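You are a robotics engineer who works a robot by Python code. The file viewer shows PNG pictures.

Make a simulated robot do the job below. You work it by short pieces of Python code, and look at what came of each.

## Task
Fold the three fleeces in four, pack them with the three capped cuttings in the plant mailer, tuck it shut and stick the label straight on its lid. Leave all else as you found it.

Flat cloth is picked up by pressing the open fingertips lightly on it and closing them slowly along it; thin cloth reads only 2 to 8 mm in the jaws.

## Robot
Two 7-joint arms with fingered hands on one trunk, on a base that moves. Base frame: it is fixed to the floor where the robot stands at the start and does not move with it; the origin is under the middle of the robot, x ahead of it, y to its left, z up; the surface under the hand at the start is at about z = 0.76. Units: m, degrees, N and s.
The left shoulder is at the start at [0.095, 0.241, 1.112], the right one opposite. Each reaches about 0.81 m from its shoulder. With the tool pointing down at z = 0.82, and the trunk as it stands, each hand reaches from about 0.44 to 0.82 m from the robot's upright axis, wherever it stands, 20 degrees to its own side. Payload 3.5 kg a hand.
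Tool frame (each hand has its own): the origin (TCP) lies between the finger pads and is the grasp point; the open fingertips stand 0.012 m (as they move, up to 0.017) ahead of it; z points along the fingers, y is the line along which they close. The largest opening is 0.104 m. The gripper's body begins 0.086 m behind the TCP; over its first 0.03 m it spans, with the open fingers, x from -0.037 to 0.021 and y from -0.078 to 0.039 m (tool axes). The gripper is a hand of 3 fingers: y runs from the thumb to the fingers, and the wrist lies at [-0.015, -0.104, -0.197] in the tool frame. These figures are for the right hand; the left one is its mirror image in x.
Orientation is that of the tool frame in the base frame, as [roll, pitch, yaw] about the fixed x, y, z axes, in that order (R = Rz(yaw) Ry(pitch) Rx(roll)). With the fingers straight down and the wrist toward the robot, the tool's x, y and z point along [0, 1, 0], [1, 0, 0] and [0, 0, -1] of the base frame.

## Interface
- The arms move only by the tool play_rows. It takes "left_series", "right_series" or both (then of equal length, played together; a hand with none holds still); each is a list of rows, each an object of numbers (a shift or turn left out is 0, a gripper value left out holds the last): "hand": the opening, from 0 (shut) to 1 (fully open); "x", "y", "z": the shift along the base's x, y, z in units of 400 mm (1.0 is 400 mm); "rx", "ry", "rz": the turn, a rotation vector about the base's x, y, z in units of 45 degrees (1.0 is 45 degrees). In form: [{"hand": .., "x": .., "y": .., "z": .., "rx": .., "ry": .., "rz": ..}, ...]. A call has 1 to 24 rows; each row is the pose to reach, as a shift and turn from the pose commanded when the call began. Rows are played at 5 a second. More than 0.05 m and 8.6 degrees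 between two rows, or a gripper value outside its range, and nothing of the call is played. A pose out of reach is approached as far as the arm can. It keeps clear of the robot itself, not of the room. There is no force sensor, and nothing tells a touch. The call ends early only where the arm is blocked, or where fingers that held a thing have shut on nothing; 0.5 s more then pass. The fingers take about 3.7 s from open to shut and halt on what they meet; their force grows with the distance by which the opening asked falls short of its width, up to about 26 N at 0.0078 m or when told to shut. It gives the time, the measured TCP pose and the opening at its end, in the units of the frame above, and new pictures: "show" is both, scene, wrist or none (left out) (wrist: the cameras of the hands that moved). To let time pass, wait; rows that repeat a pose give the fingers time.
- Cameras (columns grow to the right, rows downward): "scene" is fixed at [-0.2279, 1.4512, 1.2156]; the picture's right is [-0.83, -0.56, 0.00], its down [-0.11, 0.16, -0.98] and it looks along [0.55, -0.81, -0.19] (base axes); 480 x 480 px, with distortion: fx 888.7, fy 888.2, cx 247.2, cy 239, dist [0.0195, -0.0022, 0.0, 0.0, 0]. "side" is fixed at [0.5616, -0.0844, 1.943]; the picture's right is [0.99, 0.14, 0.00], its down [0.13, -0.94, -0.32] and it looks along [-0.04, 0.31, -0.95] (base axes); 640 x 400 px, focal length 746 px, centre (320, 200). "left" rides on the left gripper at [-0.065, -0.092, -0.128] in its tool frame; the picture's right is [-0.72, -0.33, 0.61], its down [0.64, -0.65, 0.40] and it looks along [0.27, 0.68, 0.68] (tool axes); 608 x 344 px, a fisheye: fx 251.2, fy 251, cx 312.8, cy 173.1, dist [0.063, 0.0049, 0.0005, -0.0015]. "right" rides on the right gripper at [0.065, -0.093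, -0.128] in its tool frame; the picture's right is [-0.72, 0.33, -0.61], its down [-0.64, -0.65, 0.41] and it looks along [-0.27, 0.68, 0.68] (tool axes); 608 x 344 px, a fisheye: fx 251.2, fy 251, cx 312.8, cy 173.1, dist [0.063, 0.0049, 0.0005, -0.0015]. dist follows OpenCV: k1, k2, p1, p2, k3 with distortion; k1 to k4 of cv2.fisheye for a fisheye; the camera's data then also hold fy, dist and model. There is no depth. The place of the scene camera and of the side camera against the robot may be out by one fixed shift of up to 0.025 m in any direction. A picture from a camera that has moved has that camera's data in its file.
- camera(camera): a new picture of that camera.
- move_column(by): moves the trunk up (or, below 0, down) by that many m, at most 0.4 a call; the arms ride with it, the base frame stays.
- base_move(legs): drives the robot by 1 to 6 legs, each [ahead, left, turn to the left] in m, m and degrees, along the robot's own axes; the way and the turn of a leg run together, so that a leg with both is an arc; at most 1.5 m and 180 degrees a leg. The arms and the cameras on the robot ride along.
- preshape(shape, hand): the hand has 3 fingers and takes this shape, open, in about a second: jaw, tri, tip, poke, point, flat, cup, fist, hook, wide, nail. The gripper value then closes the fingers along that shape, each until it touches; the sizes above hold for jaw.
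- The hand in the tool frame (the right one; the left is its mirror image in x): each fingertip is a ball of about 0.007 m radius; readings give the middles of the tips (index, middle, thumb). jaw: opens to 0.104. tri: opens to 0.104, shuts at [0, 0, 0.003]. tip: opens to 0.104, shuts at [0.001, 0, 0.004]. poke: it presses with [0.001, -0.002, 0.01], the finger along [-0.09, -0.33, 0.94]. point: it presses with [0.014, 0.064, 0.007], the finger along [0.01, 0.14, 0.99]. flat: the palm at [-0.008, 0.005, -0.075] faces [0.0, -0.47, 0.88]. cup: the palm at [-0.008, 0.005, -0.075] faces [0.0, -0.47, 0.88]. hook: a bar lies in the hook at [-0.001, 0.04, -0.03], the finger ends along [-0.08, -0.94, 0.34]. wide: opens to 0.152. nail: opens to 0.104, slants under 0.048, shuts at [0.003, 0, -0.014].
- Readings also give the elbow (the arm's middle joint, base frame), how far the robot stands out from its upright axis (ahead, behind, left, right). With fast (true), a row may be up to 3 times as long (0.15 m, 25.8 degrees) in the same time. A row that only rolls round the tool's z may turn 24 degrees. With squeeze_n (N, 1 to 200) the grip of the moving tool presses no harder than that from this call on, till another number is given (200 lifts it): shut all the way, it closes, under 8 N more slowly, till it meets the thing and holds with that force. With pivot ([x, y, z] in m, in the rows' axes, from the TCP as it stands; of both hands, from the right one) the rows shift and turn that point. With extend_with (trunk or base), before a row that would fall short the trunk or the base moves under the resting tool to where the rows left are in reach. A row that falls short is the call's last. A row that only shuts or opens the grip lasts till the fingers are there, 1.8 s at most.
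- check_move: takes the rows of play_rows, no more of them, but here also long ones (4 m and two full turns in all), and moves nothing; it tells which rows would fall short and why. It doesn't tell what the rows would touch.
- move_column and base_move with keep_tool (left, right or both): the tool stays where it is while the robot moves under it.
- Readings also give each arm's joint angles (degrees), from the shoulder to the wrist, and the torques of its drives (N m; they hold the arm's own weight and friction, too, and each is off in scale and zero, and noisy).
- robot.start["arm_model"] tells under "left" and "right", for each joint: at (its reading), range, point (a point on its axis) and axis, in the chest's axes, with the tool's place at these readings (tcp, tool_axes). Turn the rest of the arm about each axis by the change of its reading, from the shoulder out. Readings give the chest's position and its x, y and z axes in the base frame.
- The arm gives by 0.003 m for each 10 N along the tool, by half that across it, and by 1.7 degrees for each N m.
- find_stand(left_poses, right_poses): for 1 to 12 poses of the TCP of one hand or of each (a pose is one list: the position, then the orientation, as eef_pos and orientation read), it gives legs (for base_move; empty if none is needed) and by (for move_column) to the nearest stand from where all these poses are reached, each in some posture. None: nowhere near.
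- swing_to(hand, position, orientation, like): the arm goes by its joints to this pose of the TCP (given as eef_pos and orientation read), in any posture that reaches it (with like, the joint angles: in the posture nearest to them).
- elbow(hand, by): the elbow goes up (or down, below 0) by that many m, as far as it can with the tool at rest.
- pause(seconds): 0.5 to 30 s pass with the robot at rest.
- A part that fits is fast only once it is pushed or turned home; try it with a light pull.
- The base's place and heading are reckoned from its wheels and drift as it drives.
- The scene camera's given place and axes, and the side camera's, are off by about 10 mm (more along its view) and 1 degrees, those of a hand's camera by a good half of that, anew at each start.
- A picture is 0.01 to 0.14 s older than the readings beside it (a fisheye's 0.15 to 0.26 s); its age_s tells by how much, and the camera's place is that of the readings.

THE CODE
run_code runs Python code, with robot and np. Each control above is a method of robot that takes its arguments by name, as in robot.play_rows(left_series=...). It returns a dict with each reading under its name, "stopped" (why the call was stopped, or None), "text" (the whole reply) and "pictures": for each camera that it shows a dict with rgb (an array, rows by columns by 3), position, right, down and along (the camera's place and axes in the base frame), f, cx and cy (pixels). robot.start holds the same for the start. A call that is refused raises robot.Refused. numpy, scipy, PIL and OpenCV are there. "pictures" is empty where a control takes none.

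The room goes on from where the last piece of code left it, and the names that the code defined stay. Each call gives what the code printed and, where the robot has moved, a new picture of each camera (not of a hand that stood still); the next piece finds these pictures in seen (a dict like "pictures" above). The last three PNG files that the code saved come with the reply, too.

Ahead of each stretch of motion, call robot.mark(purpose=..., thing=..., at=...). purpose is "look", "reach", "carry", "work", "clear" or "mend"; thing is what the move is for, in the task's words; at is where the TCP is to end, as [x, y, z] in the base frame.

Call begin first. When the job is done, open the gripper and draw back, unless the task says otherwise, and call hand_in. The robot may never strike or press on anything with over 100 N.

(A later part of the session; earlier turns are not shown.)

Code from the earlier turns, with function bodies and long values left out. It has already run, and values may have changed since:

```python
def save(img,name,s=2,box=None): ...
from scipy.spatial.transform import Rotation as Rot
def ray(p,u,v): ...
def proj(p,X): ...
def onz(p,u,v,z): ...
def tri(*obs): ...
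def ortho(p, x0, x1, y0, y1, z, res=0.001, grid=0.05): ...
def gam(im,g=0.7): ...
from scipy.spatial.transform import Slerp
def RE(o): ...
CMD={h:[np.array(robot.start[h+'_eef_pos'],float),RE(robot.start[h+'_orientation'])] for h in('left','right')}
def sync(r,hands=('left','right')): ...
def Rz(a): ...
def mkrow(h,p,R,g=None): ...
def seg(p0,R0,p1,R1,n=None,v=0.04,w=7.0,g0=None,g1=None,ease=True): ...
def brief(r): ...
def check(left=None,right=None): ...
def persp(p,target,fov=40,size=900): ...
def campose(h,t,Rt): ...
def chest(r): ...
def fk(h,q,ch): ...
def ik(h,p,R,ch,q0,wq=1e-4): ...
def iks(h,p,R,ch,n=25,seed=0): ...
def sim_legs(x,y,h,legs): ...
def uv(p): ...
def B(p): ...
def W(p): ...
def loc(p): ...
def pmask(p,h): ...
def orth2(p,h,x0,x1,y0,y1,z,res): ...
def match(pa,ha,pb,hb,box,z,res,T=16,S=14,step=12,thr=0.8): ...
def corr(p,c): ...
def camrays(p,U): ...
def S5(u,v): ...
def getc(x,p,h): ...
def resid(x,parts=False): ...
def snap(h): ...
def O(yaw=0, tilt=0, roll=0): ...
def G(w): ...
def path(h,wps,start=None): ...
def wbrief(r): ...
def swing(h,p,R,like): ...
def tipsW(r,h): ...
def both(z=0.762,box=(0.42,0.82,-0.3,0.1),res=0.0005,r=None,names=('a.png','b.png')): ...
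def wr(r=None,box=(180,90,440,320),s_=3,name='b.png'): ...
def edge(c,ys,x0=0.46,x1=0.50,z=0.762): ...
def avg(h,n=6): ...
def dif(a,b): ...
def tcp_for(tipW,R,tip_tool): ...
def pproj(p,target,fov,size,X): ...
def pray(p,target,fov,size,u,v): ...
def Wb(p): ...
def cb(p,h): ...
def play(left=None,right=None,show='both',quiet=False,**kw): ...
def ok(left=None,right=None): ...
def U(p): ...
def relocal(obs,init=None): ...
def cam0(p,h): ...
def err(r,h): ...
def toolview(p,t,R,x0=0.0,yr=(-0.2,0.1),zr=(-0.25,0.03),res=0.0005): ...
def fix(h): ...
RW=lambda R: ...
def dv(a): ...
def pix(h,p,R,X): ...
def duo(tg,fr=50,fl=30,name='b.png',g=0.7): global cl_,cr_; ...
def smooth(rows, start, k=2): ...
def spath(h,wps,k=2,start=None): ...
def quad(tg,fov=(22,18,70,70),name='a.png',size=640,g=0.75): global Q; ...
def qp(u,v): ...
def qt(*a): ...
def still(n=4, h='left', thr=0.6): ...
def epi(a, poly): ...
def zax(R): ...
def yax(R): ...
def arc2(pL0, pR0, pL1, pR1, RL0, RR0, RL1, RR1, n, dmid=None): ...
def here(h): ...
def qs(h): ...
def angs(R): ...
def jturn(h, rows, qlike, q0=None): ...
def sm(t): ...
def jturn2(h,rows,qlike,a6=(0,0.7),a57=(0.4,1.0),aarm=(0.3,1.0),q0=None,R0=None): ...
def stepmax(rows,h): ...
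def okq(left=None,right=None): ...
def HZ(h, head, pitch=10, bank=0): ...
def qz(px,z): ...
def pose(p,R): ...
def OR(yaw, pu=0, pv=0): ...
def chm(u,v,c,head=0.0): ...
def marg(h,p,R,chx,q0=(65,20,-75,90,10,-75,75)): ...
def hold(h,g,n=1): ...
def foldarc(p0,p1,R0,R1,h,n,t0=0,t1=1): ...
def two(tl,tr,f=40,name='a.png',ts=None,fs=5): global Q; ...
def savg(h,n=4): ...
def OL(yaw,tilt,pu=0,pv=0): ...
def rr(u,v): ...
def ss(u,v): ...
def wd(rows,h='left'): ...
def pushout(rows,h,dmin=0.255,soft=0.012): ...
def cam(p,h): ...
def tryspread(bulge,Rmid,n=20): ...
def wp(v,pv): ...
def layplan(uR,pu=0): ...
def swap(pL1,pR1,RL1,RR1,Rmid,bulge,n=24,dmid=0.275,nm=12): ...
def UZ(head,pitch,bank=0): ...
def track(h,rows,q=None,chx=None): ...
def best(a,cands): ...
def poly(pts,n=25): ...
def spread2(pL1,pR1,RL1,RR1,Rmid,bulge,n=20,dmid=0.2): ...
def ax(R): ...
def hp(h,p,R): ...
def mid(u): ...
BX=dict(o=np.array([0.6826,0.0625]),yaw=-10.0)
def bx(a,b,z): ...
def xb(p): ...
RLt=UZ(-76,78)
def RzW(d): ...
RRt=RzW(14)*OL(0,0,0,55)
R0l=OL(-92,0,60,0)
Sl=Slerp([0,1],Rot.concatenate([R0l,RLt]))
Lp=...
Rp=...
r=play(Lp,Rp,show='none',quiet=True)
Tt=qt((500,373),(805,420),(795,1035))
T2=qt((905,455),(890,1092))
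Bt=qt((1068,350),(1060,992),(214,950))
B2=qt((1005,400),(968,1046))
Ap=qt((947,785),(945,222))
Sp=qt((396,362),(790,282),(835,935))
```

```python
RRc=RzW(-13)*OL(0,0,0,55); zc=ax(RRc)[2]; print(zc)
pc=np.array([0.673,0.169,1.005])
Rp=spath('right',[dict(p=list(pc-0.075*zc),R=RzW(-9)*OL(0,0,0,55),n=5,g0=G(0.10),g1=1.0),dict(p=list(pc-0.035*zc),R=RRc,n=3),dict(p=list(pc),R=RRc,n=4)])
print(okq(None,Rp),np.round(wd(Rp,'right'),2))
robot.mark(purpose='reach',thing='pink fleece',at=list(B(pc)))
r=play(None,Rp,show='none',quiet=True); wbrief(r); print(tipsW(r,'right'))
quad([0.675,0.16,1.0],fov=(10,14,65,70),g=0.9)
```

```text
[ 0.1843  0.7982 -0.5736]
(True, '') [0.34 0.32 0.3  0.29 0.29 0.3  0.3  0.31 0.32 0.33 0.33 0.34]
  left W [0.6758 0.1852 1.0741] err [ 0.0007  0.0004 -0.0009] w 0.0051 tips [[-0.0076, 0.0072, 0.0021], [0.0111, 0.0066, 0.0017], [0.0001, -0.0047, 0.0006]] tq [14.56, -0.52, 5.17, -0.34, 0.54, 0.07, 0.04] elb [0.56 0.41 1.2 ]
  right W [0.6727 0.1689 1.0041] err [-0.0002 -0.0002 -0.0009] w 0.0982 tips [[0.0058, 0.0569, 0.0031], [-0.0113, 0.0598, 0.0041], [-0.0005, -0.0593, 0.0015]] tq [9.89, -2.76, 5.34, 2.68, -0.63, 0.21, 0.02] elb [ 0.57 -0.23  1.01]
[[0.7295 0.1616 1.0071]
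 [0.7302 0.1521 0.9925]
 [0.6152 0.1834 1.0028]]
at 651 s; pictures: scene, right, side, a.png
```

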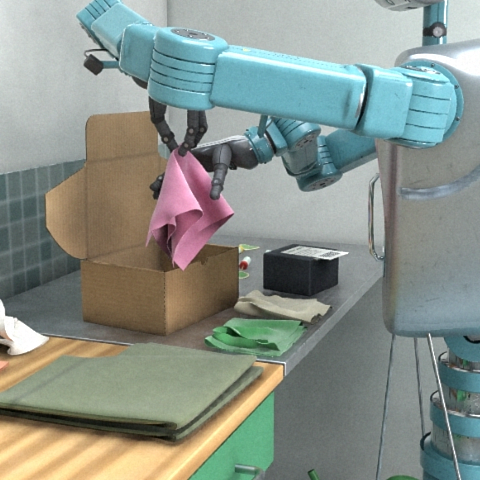

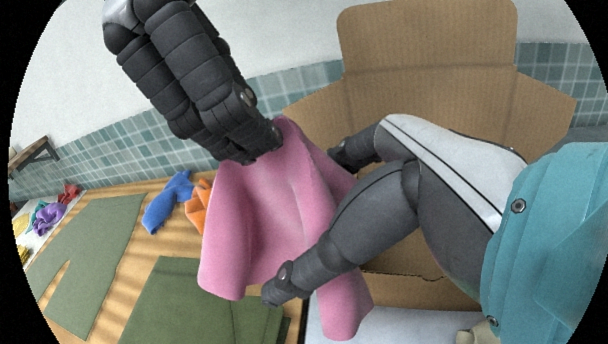

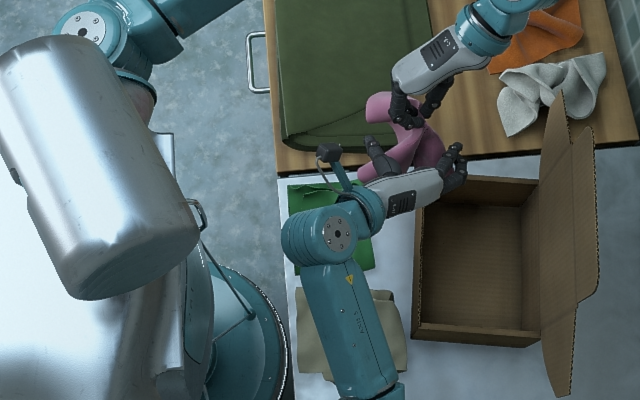

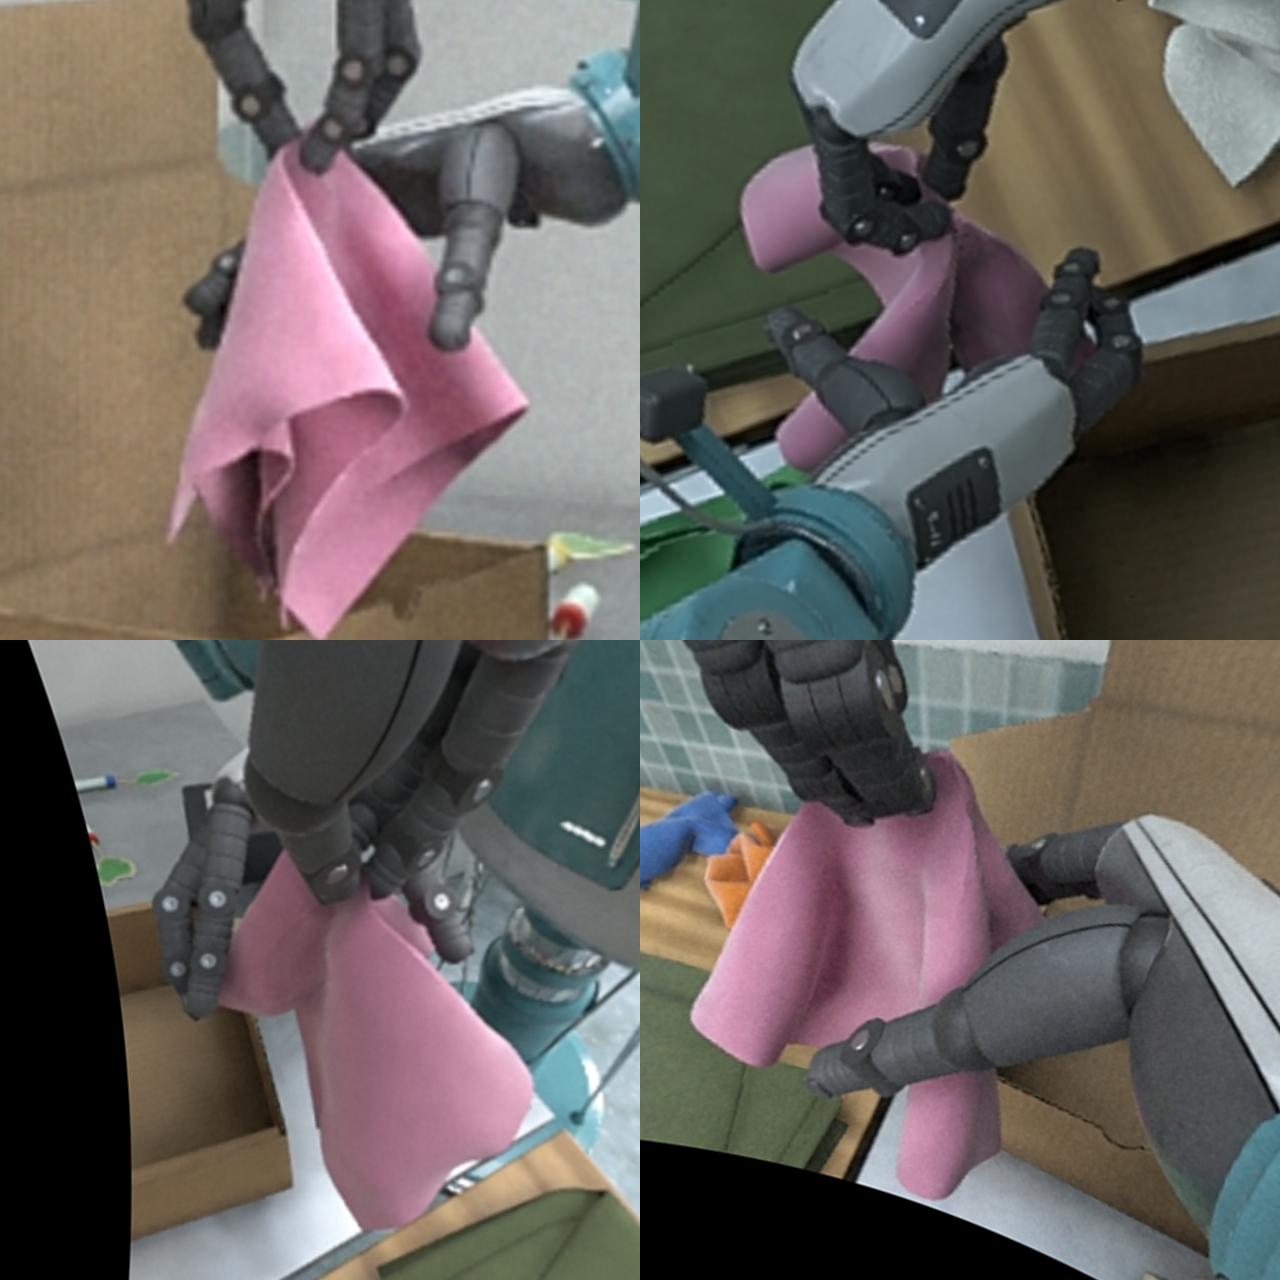

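```python
Rp=path('right',[dict(p=list(pc-0.008*zc),R=RRc,n=11,g0=1.0,g1=G(0.03)),dict(p=list(pc-0.022*zc),R=RRc,n=4,g0=G(0.03),g1=G(0.014))])
robot.mark(purpose='work',thing='pink fleece',at=list(B(pc-0.022*zc)))
r=play(None,Rp,show='none',quiet=True,squeeze_n=15); wbrief(r); print(tipsW(r,'right'))
quad([0.675,0.16,1.0],fov=(10,14,65,70),g=0.9)
```

```text
left W [0.676  0.1852 1.0738] err [ 0.0009  0.0004 -0.0012] w 0.0051 tips [[-0.0076, 0.0072, 0.0021], [0.0111, 0.0066, 0.0017], [0.0001, -0.0047, 0.0006]] tq [15.03, -0.62, 5.12, -0.24, 0.55, 0.13, 0.07] elb [0.56 0.41 1.2 ]
  right W [0.6696 0.1514 1.0162] err [ 0.0006  0.0001 -0.0014] w 0.0121 tips [[0.0061, 0.0104, 0.003], [-0.0114, 0.0123, 0.0034], [0.0009, -0.0065, 0.0017]] tq [9.94, -2.18, 5.44, 2.11, -0.57, 0.3, -0.03] elb [ 0.57 -0.25  1.01]
[[0.6811 0.1548 1.0195]
 [0.6807 0.1449 1.0049]
 [0.6637 0.1547 1.016 ]]
at 657 s; pictures: scene, right, side, a.png
```

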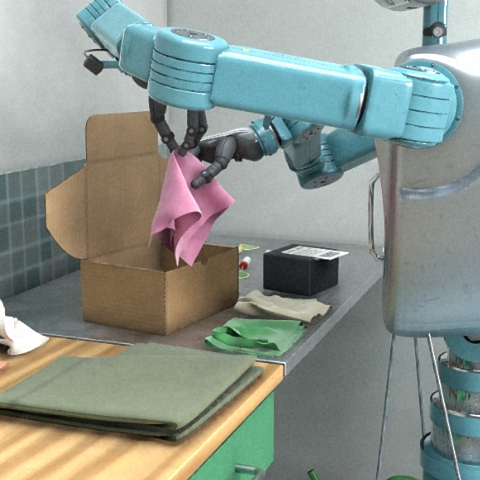

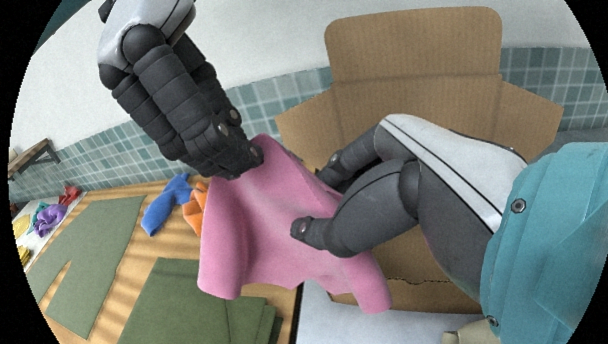

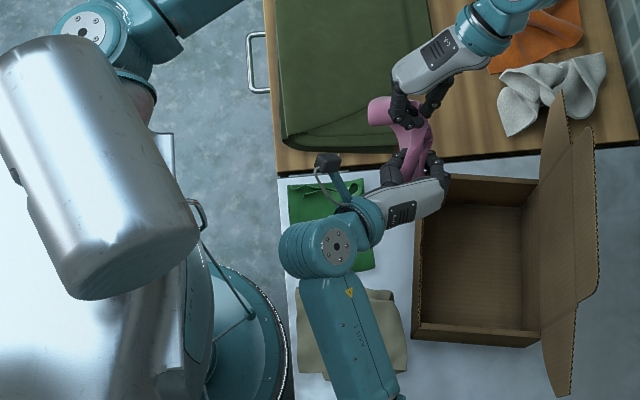

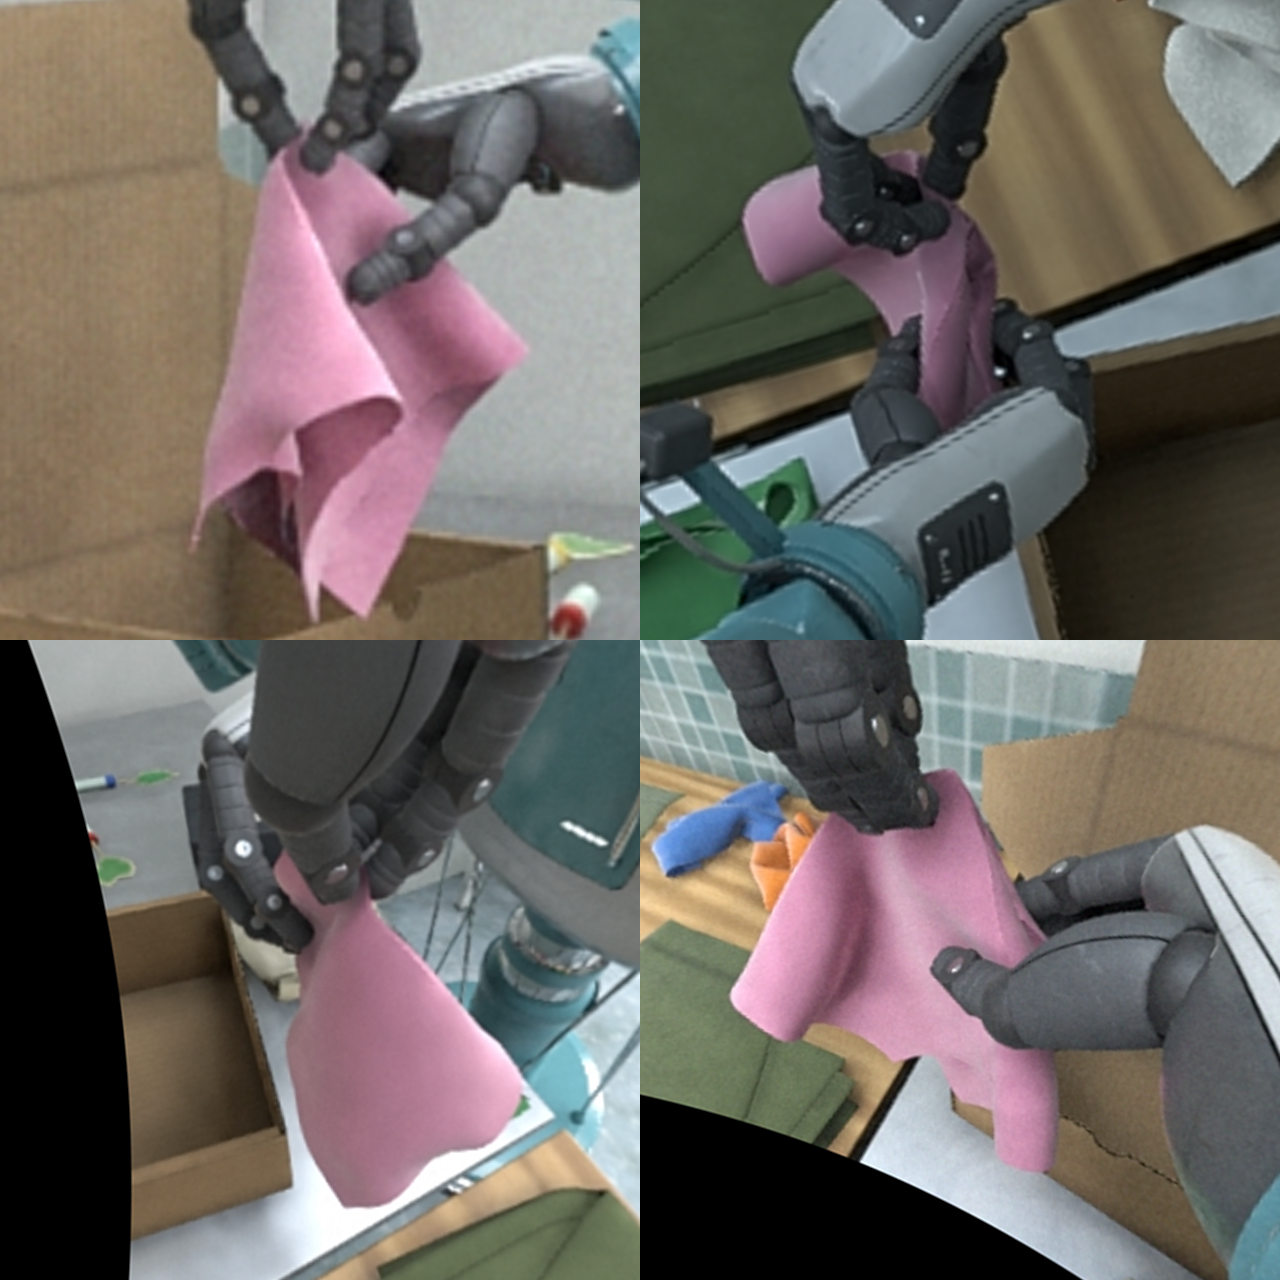

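```python
p1=pc-0.023*zc
Rp=path('right',[dict(p=list(p1),R=RRc,n=2,g0=0.0,g1=0.0)])
robot.mark(purpose='work',thing='pink fleece',at=list(B(p1)))
r=play(None,Rp,show='none',quiet=True,squeeze_n=15); wbrief(r)
RRb=O(45,0)
Sr=Slerp([0,1],Rot.concatenate([RRc,RRb]))
Lp=spath('left',[dict(p=[0.675,0.187,1.077],R=RLt,n=4,g0=G(0.008),g1=G(0.028)),dict(p=[0.675,0.215,1.115],R=UZ(-72,74),n=3,g0=G(0.028),g1=G(0.03)),dict(p=[0.64,0.33,1.13],R=OL(-125,0,25,0),n=9,g0=G(0.03),g1=G(0.03))],k=1)
Rp=spath('right',[dict(p=list(p1),R=RRc,n=4),dict(p=[0.669,0.140,1.018],R=Sr(0.12),n=3),dict(p=[0.675,0.11,1.025],R=RRb,n=9)],k=1)
print(okq(Lp,Rp),stepmax(Lp,'left'),stepmax(Rp,'right'))
for x,y in list(zip(Lp,Rp))[::3]: print(np.round(W(x[0]),3),np.round(W(y[0]),3),hp('right',W(y[0]),y[1]),hp('left',W(x[0]),x[1])['pipM'])
```

```text
left W [0.676  0.185  1.0739] err [ 0.0009  0.0002 -0.0011] w 0.0051 tips [[-0.0076, 0.0072, 0.0021], [0.0111, 0.0066, 0.0017], [0.0001, -0.0047, 0.0006]] tq [14.93, -0.56, 5.11, -0.29, 0.54, 0.13, 0.06] elb [0.56 0.41 1.2 ]
  right W [0.669  0.1502 1.0172] err [ 0.0003 -0.0004 -0.001 ] w 0.0052 tips [[0.0067, 0.0086, 0.0041], [-0.0111, 0.0087, 0.003], [0.0011, -0.0072, 0.0023]] tq [9.78, -1.63, 5.25, 2.3, -0.64, 0.34, 0.01] elb [ 0.57 -0.25  1.01]
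(True, '') (4.6, np.float64(0.016)) (7.7, np.float64(0.004))
[0.675 0.185 1.076] [0.669 0.151 1.018] {'cam': [0.564, 0.106, 1.145], 'wr': [0.529, 0.008, 1.119], 'pipI': [0.715, 0.127, 1.052], 'pipM': [0.709, 0.101, 1.015], 'th': [0.613, 0.13, 1.041]} [0.631, 0.156, 1.11]
[0.675 0.189 1.08 ] [0.669 0.15  1.018] {'cam': [0.564, 0.105, 1.145], 'wr': [0.53, 0.007, 1.12], 'pipI': [0.715, 0.126, 1.052], 'pipM': [0.709, 0.101, 1.015], 'th': [0.613, 0.129, 1.041]} [0.631, 0.159, 1.115]
[0.674 0.216 1.112] [0.669 0.14  1.018] {'cam': [0.565, 0.098, 1.147], 'wr': [0.544, -0.005, 1.133], 'pipI': [0.716, 0.126, 1.056], 'pipM': [0.715, 0.096, 1.023], 'th': [0.615, 0.115, 1.042]} [0.632, 0.185, 1.148]
[0.663 0.253 1.12 ] [0.671 0.13  1.02 ] {'cam': [0.567, 0.096, 1.151], 'wr': [0.573, -0.009, 1.165], 'pipI': [0.715, 0.139, 1.062], 'pipM': [0.725, 0.102, 1.038], 'th': [0.622, 0.099, 1.048]} [0.626, 0.213, 1.151]
[0.652 0.292 1.125] [0.673 0.12  1.023] {'cam': [0.566, 0.094, 1.153], 'wr': [0.597, 0.002, 1.196], 'pipI': [0.708, 0.152, 1.062], 'pipM': [0.73, 0.114, 1.05], 'th': [0.631, 0.085, 1.056]} [0.622, 0.243, 1.152]
[0.64 0.33 1.13] [0.675 0.11  1.025] {'cam': [0.564, 0.091, 1.153], 'wr': [0.612, 0.026, 1.222], 'pipI': [0.696, 0.159, 1.055], 'pipM': [0.728, 0.128, 1.055], 'th': [0.64, 0.075, 1.065]} [0.62, 0.275, 1.154]
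at 659 s; pictures: scene, right, side
```

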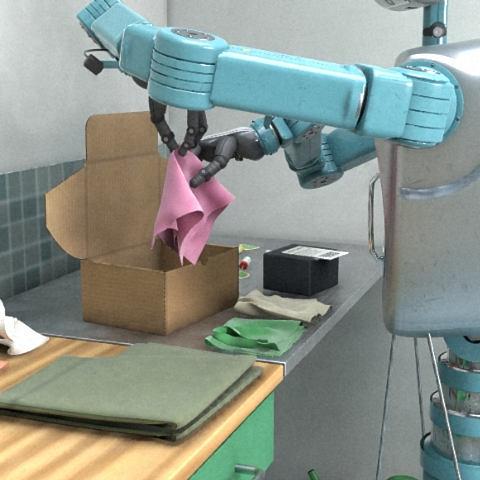

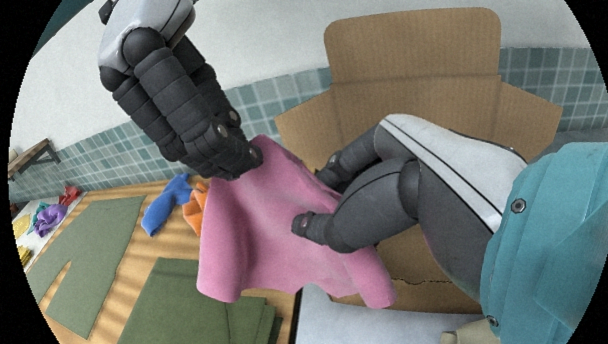

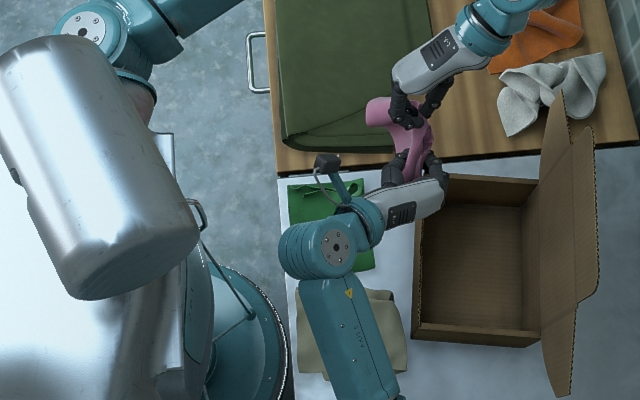

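```python
robot.mark(purpose='carry',thing='pink fleece',at=list(B([0.675,0.11,1.025])))
r=play(Lp,Rp,show='none',quiet=True); wbrief(r)
quad([0.675,0.11,0.97],fov=(10,14,45,70),g=0.9)
```

```text
left W [0.6411 0.3301 1.1292] err [ 0.001   0.0003 -0.0008] w 0.0312 tips [[-0.0062, 0.022, 0.0044], [0.0104, 0.0222, 0.0042], [0.0001, -0.0222, 0.0031]] tq [8.64, -3.51, 4.83, -1.34, 0.44, -0.15, -0.01] elb [0.42 0.54 1.2 ]
  right W [0.6758 0.1095 1.0241] err [ 0.0009 -0.0004 -0.0009] w 0.0045 tips [[0.0074, 0.0085, 0.0049], [-0.0115, 0.009, 0.0038], [0.0011, -0.0072, 0.0023]] tq [12.33, -1.09, 6.45, 0.44, -0.28, 0.29, 0.06] elb [ 0.6  -0.25  1.16]
at 664 s; pictures: scene, right, left, side, a.png
```

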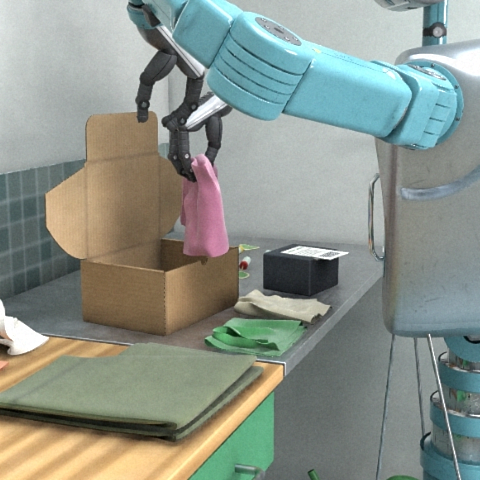

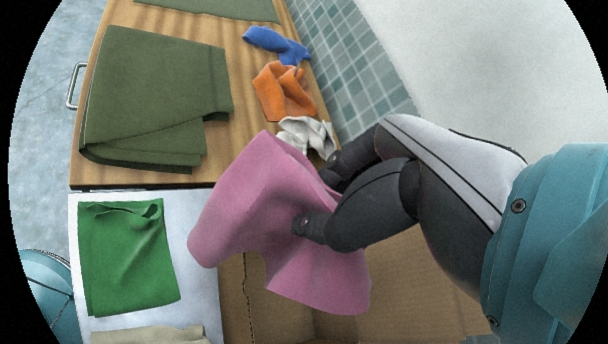

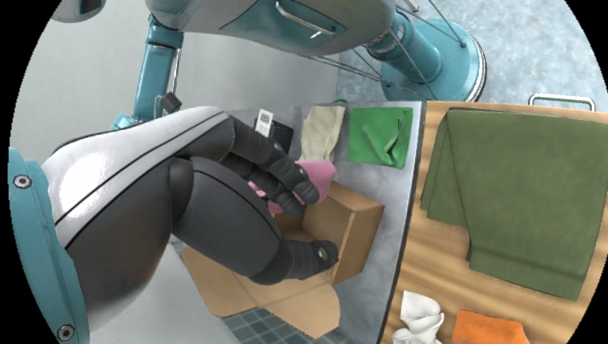

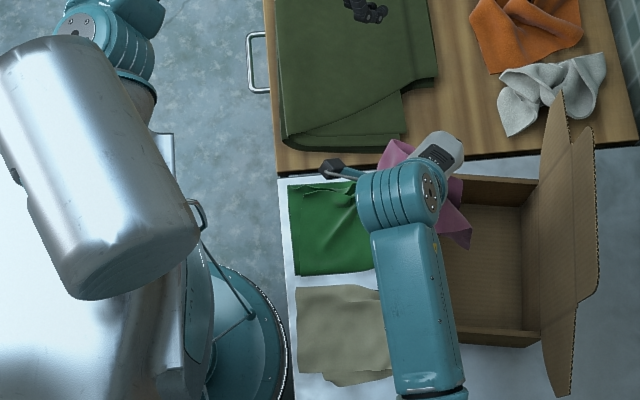

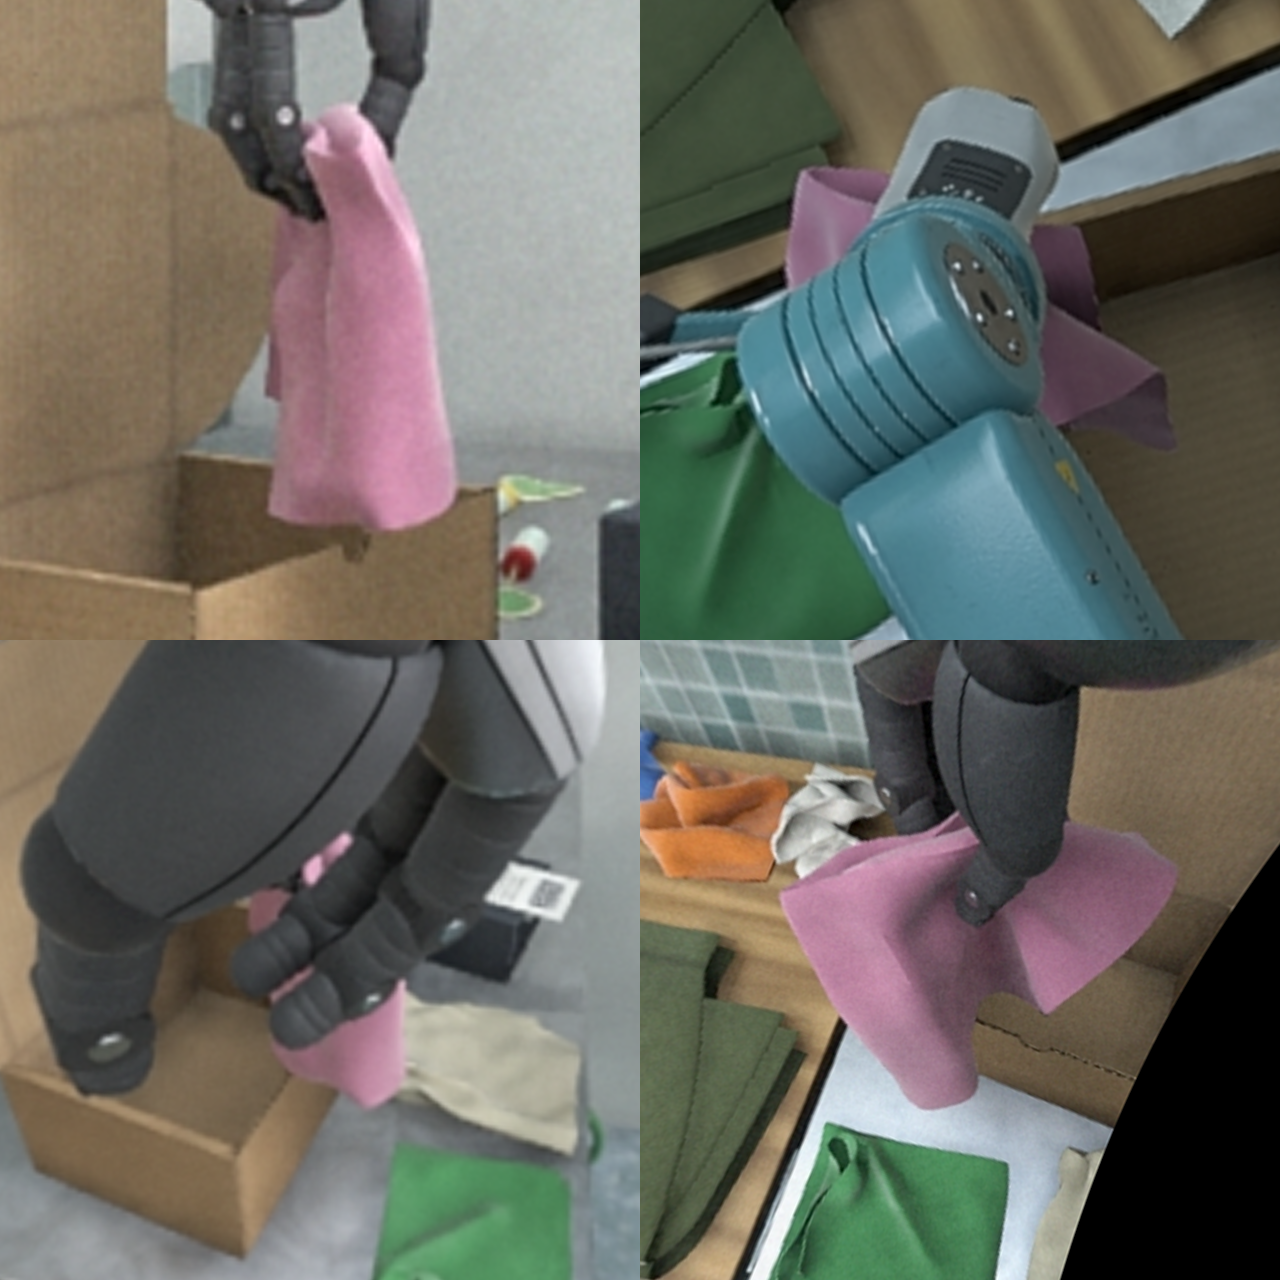

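```python
Rb=OL(80,0,8,0); print(ax(Rb).round(2))
ps=bx(0.080,-0.045,1.0)
Rp=spath('right',[dict(p=[0.715,0.07,1.02],R=OL(64,0,4,0),n=4),dict(p=ps,R=Rb,n=5)])
print(okq(None,Rp),np.round(ps,3))
robot.mark(purpose='carry',thing='pink fleece',at=list(B(ps)))
r=play(None,Rp,show='none',quiet=True); wbrief(r)
quad([ps[0],ps[1],0.93],fov=(11,15,35,80),g=0.9)
```

```text
[[-0.98  0.17 -0.14]
 [ 0.17  0.98  0.02]
 [ 0.14  0.   -0.99]]
(True, '') [0.754 0.004 1.   ]
  left W [0.6408 0.3303 1.129 ] err [ 0.0007  0.0004 -0.001 ] w 0.0312 tips [[-0.0062, 0.022, 0.0044], [0.0104, 0.0222, 0.0042], [0.0001, -0.0222, 0.0031]] tq [9.16, -3.4, 4.87, -1.1, 0.34, -0.22, 0.04] elb [0.42 0.54 1.2 ]
  right W [0.7545 0.004  0.9992] err [ 0.001  -0.0001 -0.0008] w 0.0044 tips [[0.0074, 0.0085, 0.0049], [-0.0115, 0.009, 0.0038], [0.0011, -0.0072, 0.0023]] tq [13.12, -0.38, 6.43, 0.77, 0.17, 0.51, 0.05] elb [ 0.58 -0.33  1.13]
at 667 s; pictures: scene, right, side, a.png
```

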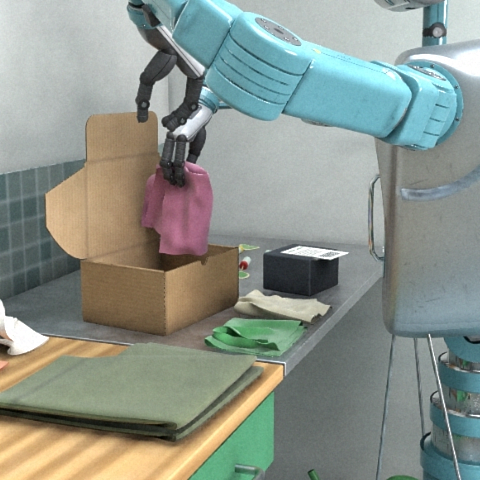

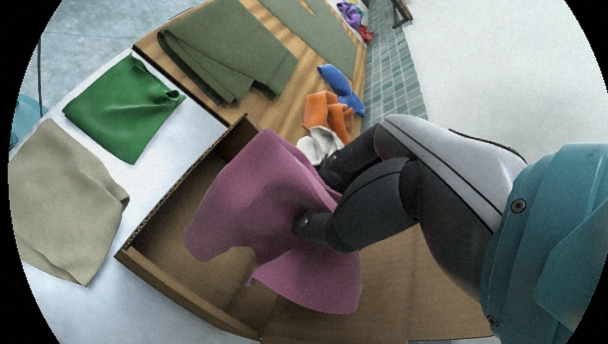

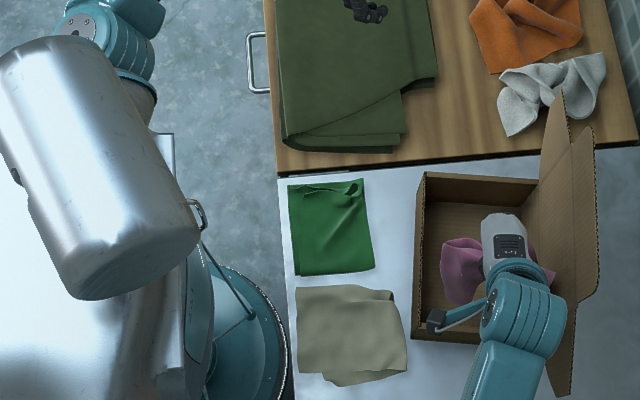

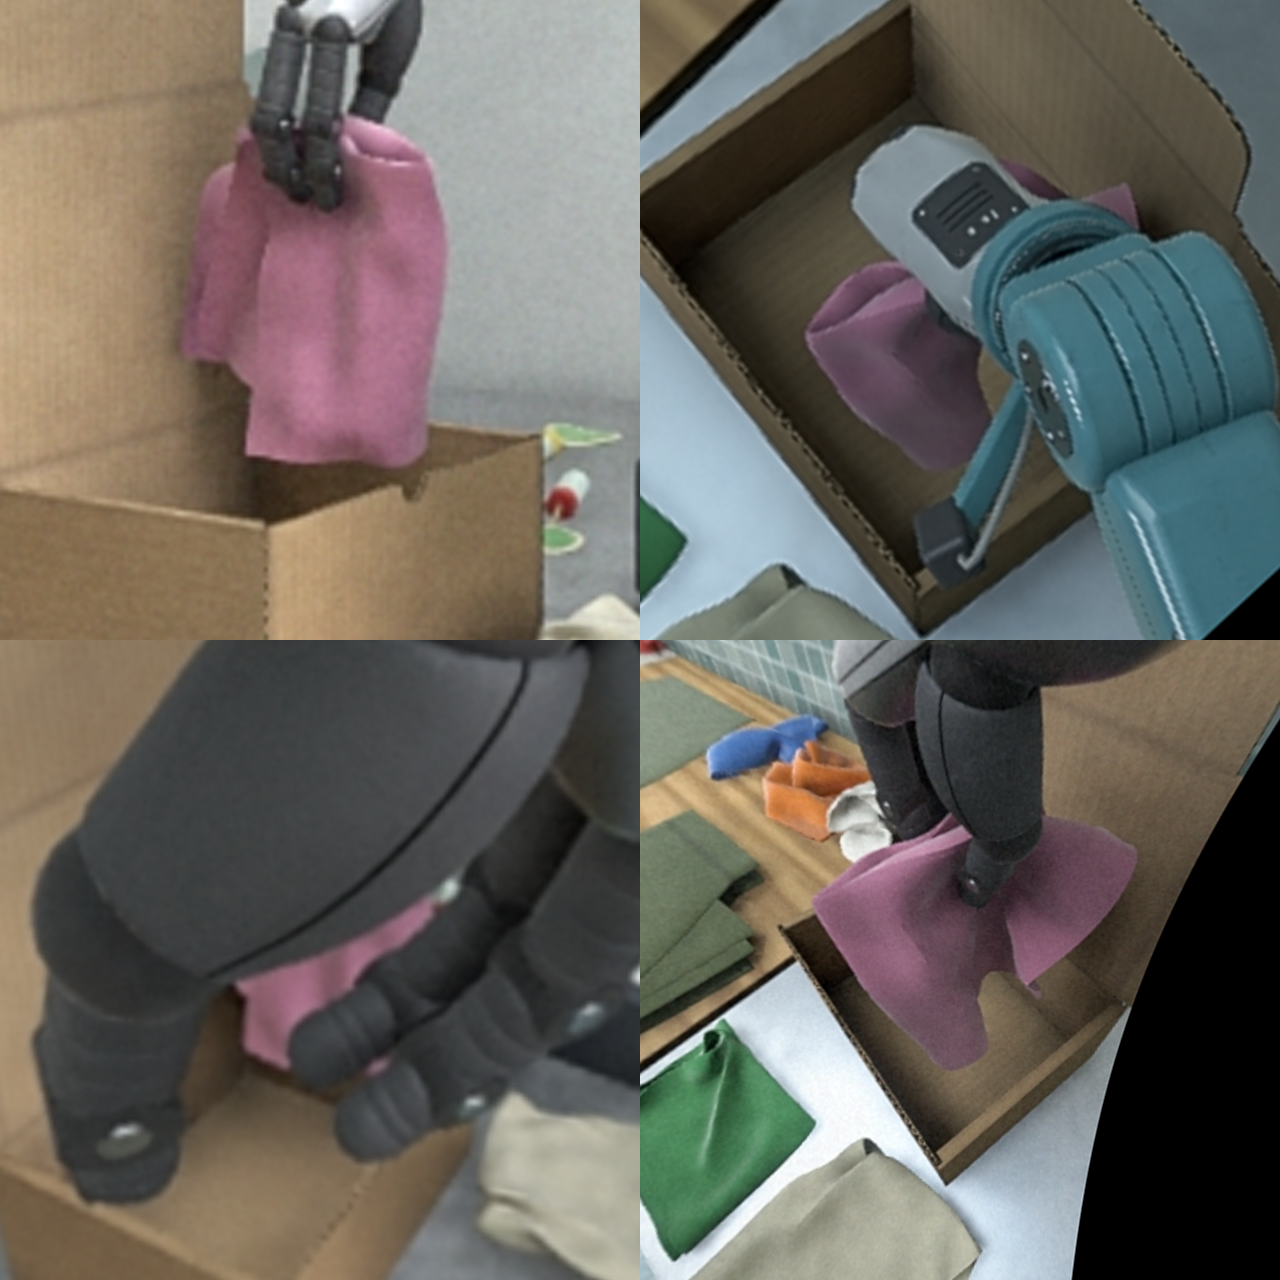

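```python
for n,px in dict(T1=((185,358),(1028,987)),T2=((215,362),(1038,996)),B1=((248,457),(245,1045)),sp=((955,1068),(935,468),(420,455)),apex=((812,905),(806,332),(432,162)),Tend=((1137,852),(1128,184),(215,172))).items():
    p,e=qt(*px); print(n,p,xb(p).round(3),e)
```

```text
T1 [ 0.8165 -0.019   0.8889] [ 0.146 -0.057  0.889] [0.0239, 0.0239]
T2 [ 0.8101 -0.0311  0.8882] [ 0.142 -0.07   0.888] [0.019, 0.019]
B1 [0.7975 0.0037 0.8574] [ 0.123 -0.038  0.857] [0.0043, 0.0043]
sp [ 0.713  -0.0222  0.8616] [ 0.045 -0.078  0.862] [0.0052, 0.0038, 0.0018]
apex [0.6884 0.0264 1.0136] [ 0.012 -0.035  1.014] [0.0021, 0.0019, 0.0026]
Tend [ 0.83   -0.0357  0.9949] [ 0.162 -0.071  0.995] [0.0137, 0.0138, 0.0013]
at 667 s; pictures: none, as the robot has not moved
```

```python
A=0.084
wps=[(-0.047,0.965,0,8,3),(-0.075,0.925,0,7,3),(-0.088,0.906,0,6,2),(-0.062,0.899,-1,6,3),(-0.028,0.885,-3,6,3),(0.002,0.862,-6,6,3),(0.025,0.832,-9,6,3),(0.041,0.797,-11,6,3)]
Rp=spath('right',[dict(p=bx(A,b,z),R=OL(80,t,pu,0),n=n) for b,z,t,pu,n in wps])
print(okq(None,Rp),np.round(wd(Rp,'right'),3))
x=Rp[-1]; print({k:xb(v).round(3) for k,v in hp('right',W(x[0]),x[1]).items()})
```

```text
(True, '') [0.439 0.439 0.438 0.437 0.435 0.433 0.433 0.434 0.437 0.441 0.445 0.45
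 0.456 0.463 0.47  0.478 0.485 0.493 0.501 0.508 0.515 0.522 0.53 ]
{'cam': array([ 0.004, -0.027,  0.932]), 'wr': array([ 0.077, -0.027,  1.009]), 'pipI': array([0.062, 0.096, 0.816]), 'pipM': array([0.106, 0.095, 0.82 ]), 'th': array([ 0.079, -0.002,  0.845])}
at 667 s; pictures: scene, side
```

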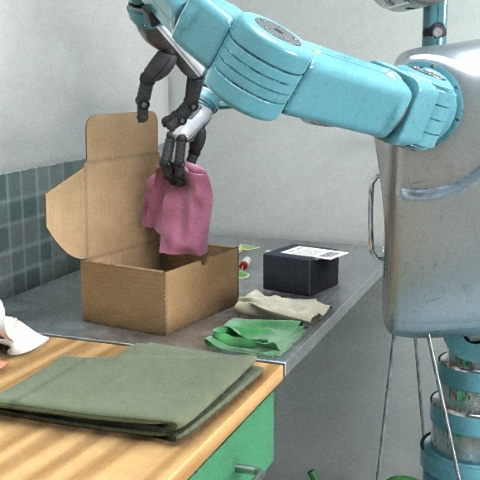

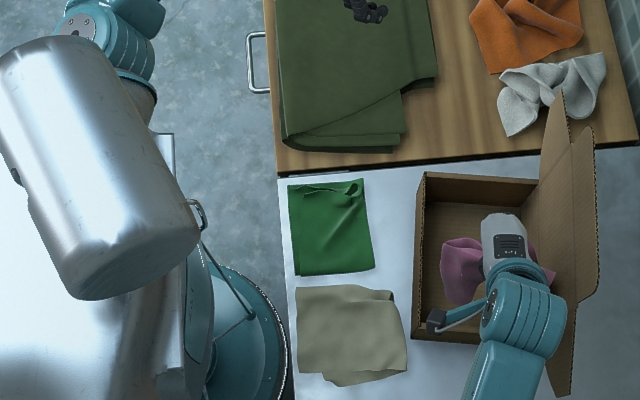

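```python
robot.mark(purpose='carry',thing='pink fleece',at=list(Rp[-1][0]))
r=play(None,Rp,show='none',quiet=True); wbrief(r)
quad(bx(0.085,0.0,0.78),fov=(13,15,35,90),g=0.7)
```

```text
left W [0.6408 0.3304 1.129 ] err [ 0.0007  0.0005 -0.001 ] w 0.0312 tips [[-0.0062, 0.022, 0.0044], [0.0104, 0.0222, 0.0042], [0.0001, -0.0222, 0.0031]] tq [9.06, -2.91, 4.96, -1.05, 0.38, -0.25, 0.03] elb [0.42 0.54 1.2 ]
  right W [0.7724 0.0885 0.7952] err [-0.0001  0.0002 -0.0018] w 0.0044 tips [[0.0074, 0.0085, 0.0049], [-0.0115, 0.009, 0.0038], [0.0011, -0.0072, 0.0023]] tq [13.56, -1.62, 5.25, 2.34, 0.14, 0.4, 0.08] elb [ 0.59 -0.2   1.05]
at 672 s; pictures: scene, right, side, a.png
```

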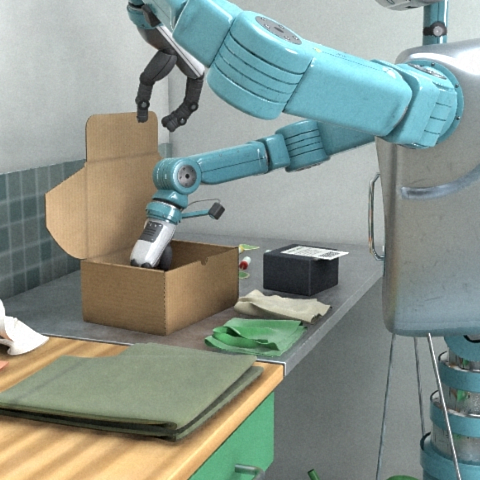

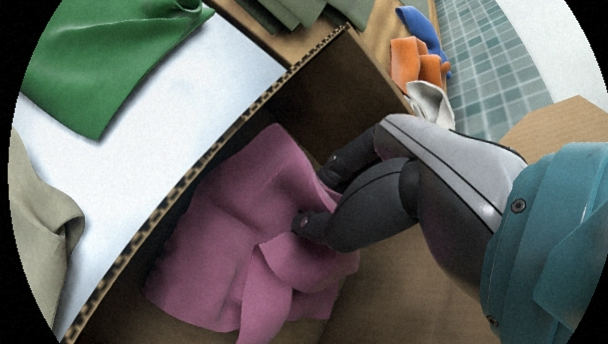

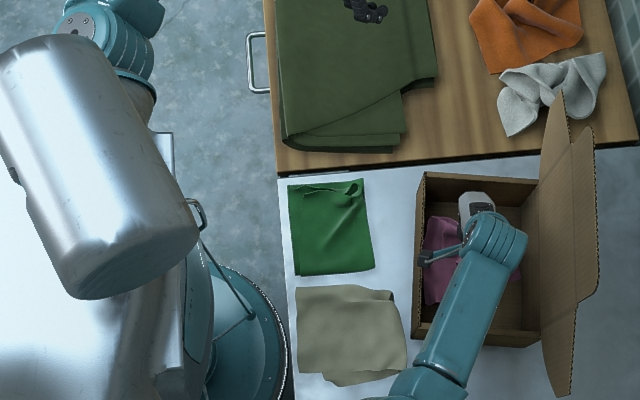

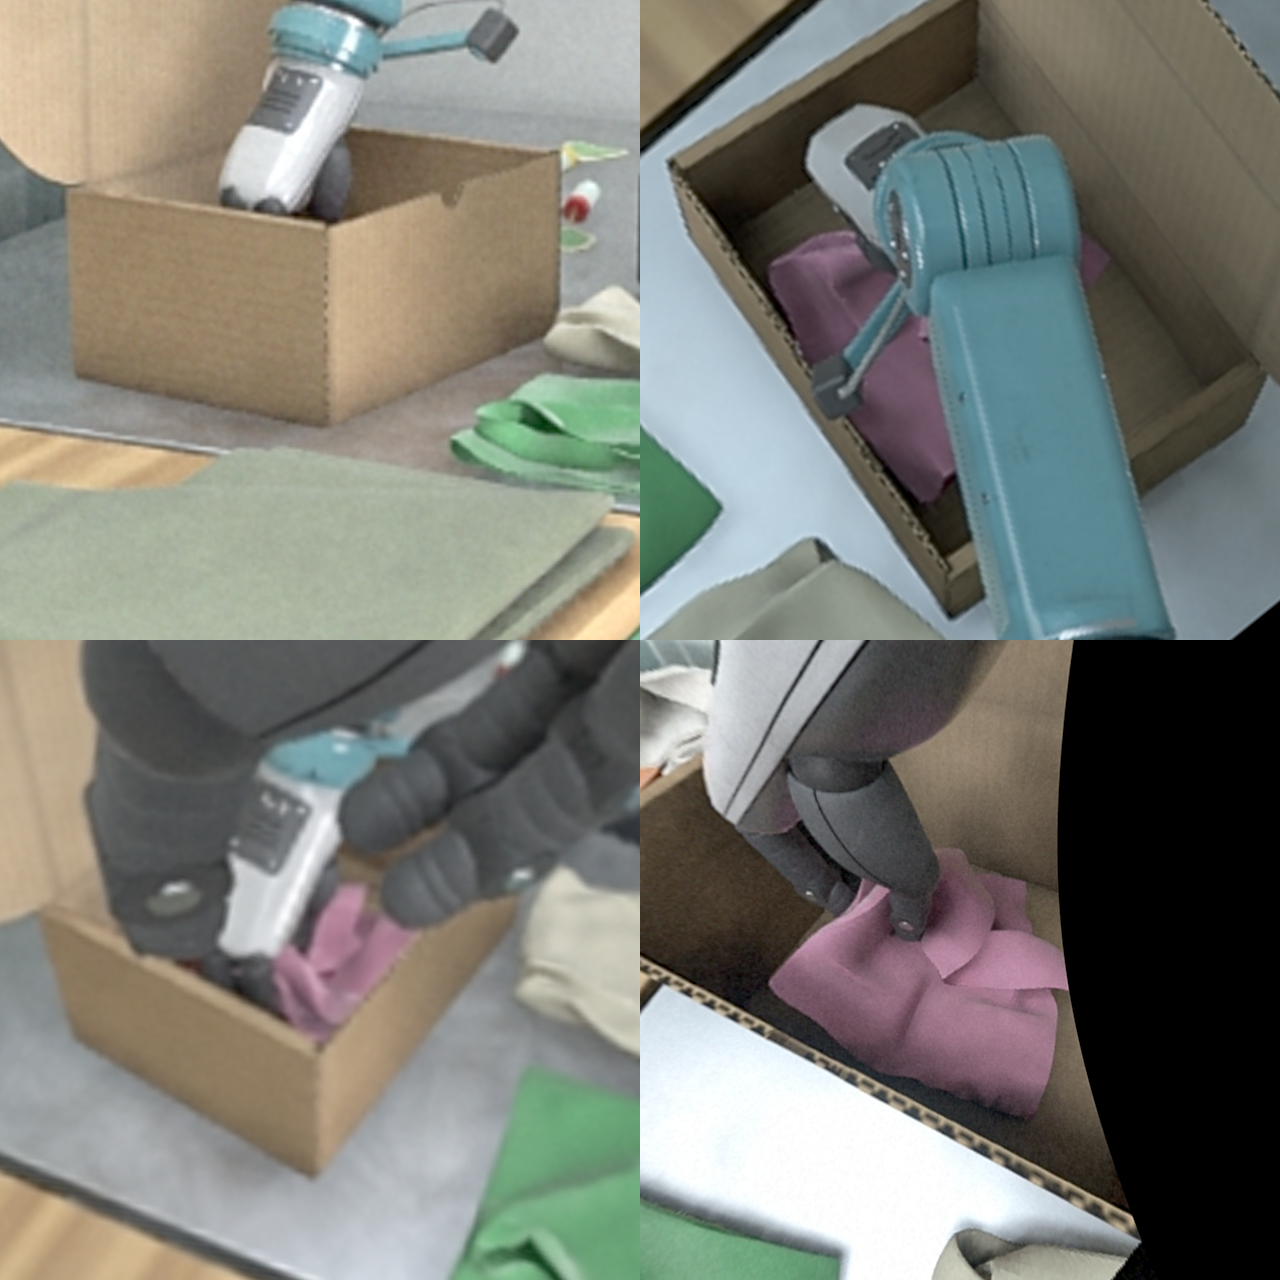

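```python
Rp=spath('right',[dict(p=bx(0.084,0.02,0.85),R=OL(80,-5,4,0),n=4),dict(p=bx(0.080,-0.005,0.95),R=OL(80,0,0,0),n=5),dict(p=[0.735,0.055,1.03],R=OL(80,0,-6,0),n=6)])
Lp=spath('left',[dict(p=[0.635,0.30,1.13],R=OL(-120,0,25,0),n=5,g0=G(0.03),g1=G(0.05)),dict(p=[0.63,0.20,1.125],R=OL(-108,0,22,0),n=5),dict(p=[0.635,0.125,1.11],R=OL(-100,0,20,0),n=5)])
print(okq(Lp,Rp),np.round(wd(Lp,'left'),2),np.round(wd(Rp,'right'),2))
robot.mark(purpose='mend',thing='pink fleece',at=list(B([0.735,0.055,1.03])))
r=play(Lp,Rp,show='none',quiet=True); wbrief(r)
quad([0.72,0.055,0.99],fov=(10,14,50,80),g=0.85)
```

```text
(True, '') [0.4  0.4  0.39 0.39 0.38 0.38 0.37 0.36 0.36 0.35 0.35 0.34 0.34 0.34
 0.34] [0.52 0.52 0.51 0.5  0.5  0.49 0.49 0.48 0.48 0.48 0.48 0.48 0.48 0.48
 0.49]
  left W [0.6357 0.1252 1.1089] err [ 0.0006  0.0004 -0.0011] w 0.0491 tips [[-0.0067, 0.0326, 0.0039], [0.0108, 0.0317, 0.004], [0.0006, -0.0328, 0.0028]] tq [10.29, -1.37, 5.3, -1.85, 0.03, -0.58, 0.05] elb [0.49 0.48 1.24]
  right W [0.7353 0.0557 1.0295] err [ 0.0001  0.0007 -0.0005] w 0.0044 tips [[0.0074, 0.0085, 0.0049], [-0.0115, 0.009, 0.0038], [0.0011, -0.0072, 0.0023]] tq [13.29, -0.53, 6.19, 1.18, 0.37, 0.47, 0.01] elb [ 0.6  -0.27  1.14]
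at 677 s; pictures: scene, right, left, side, a.png
```

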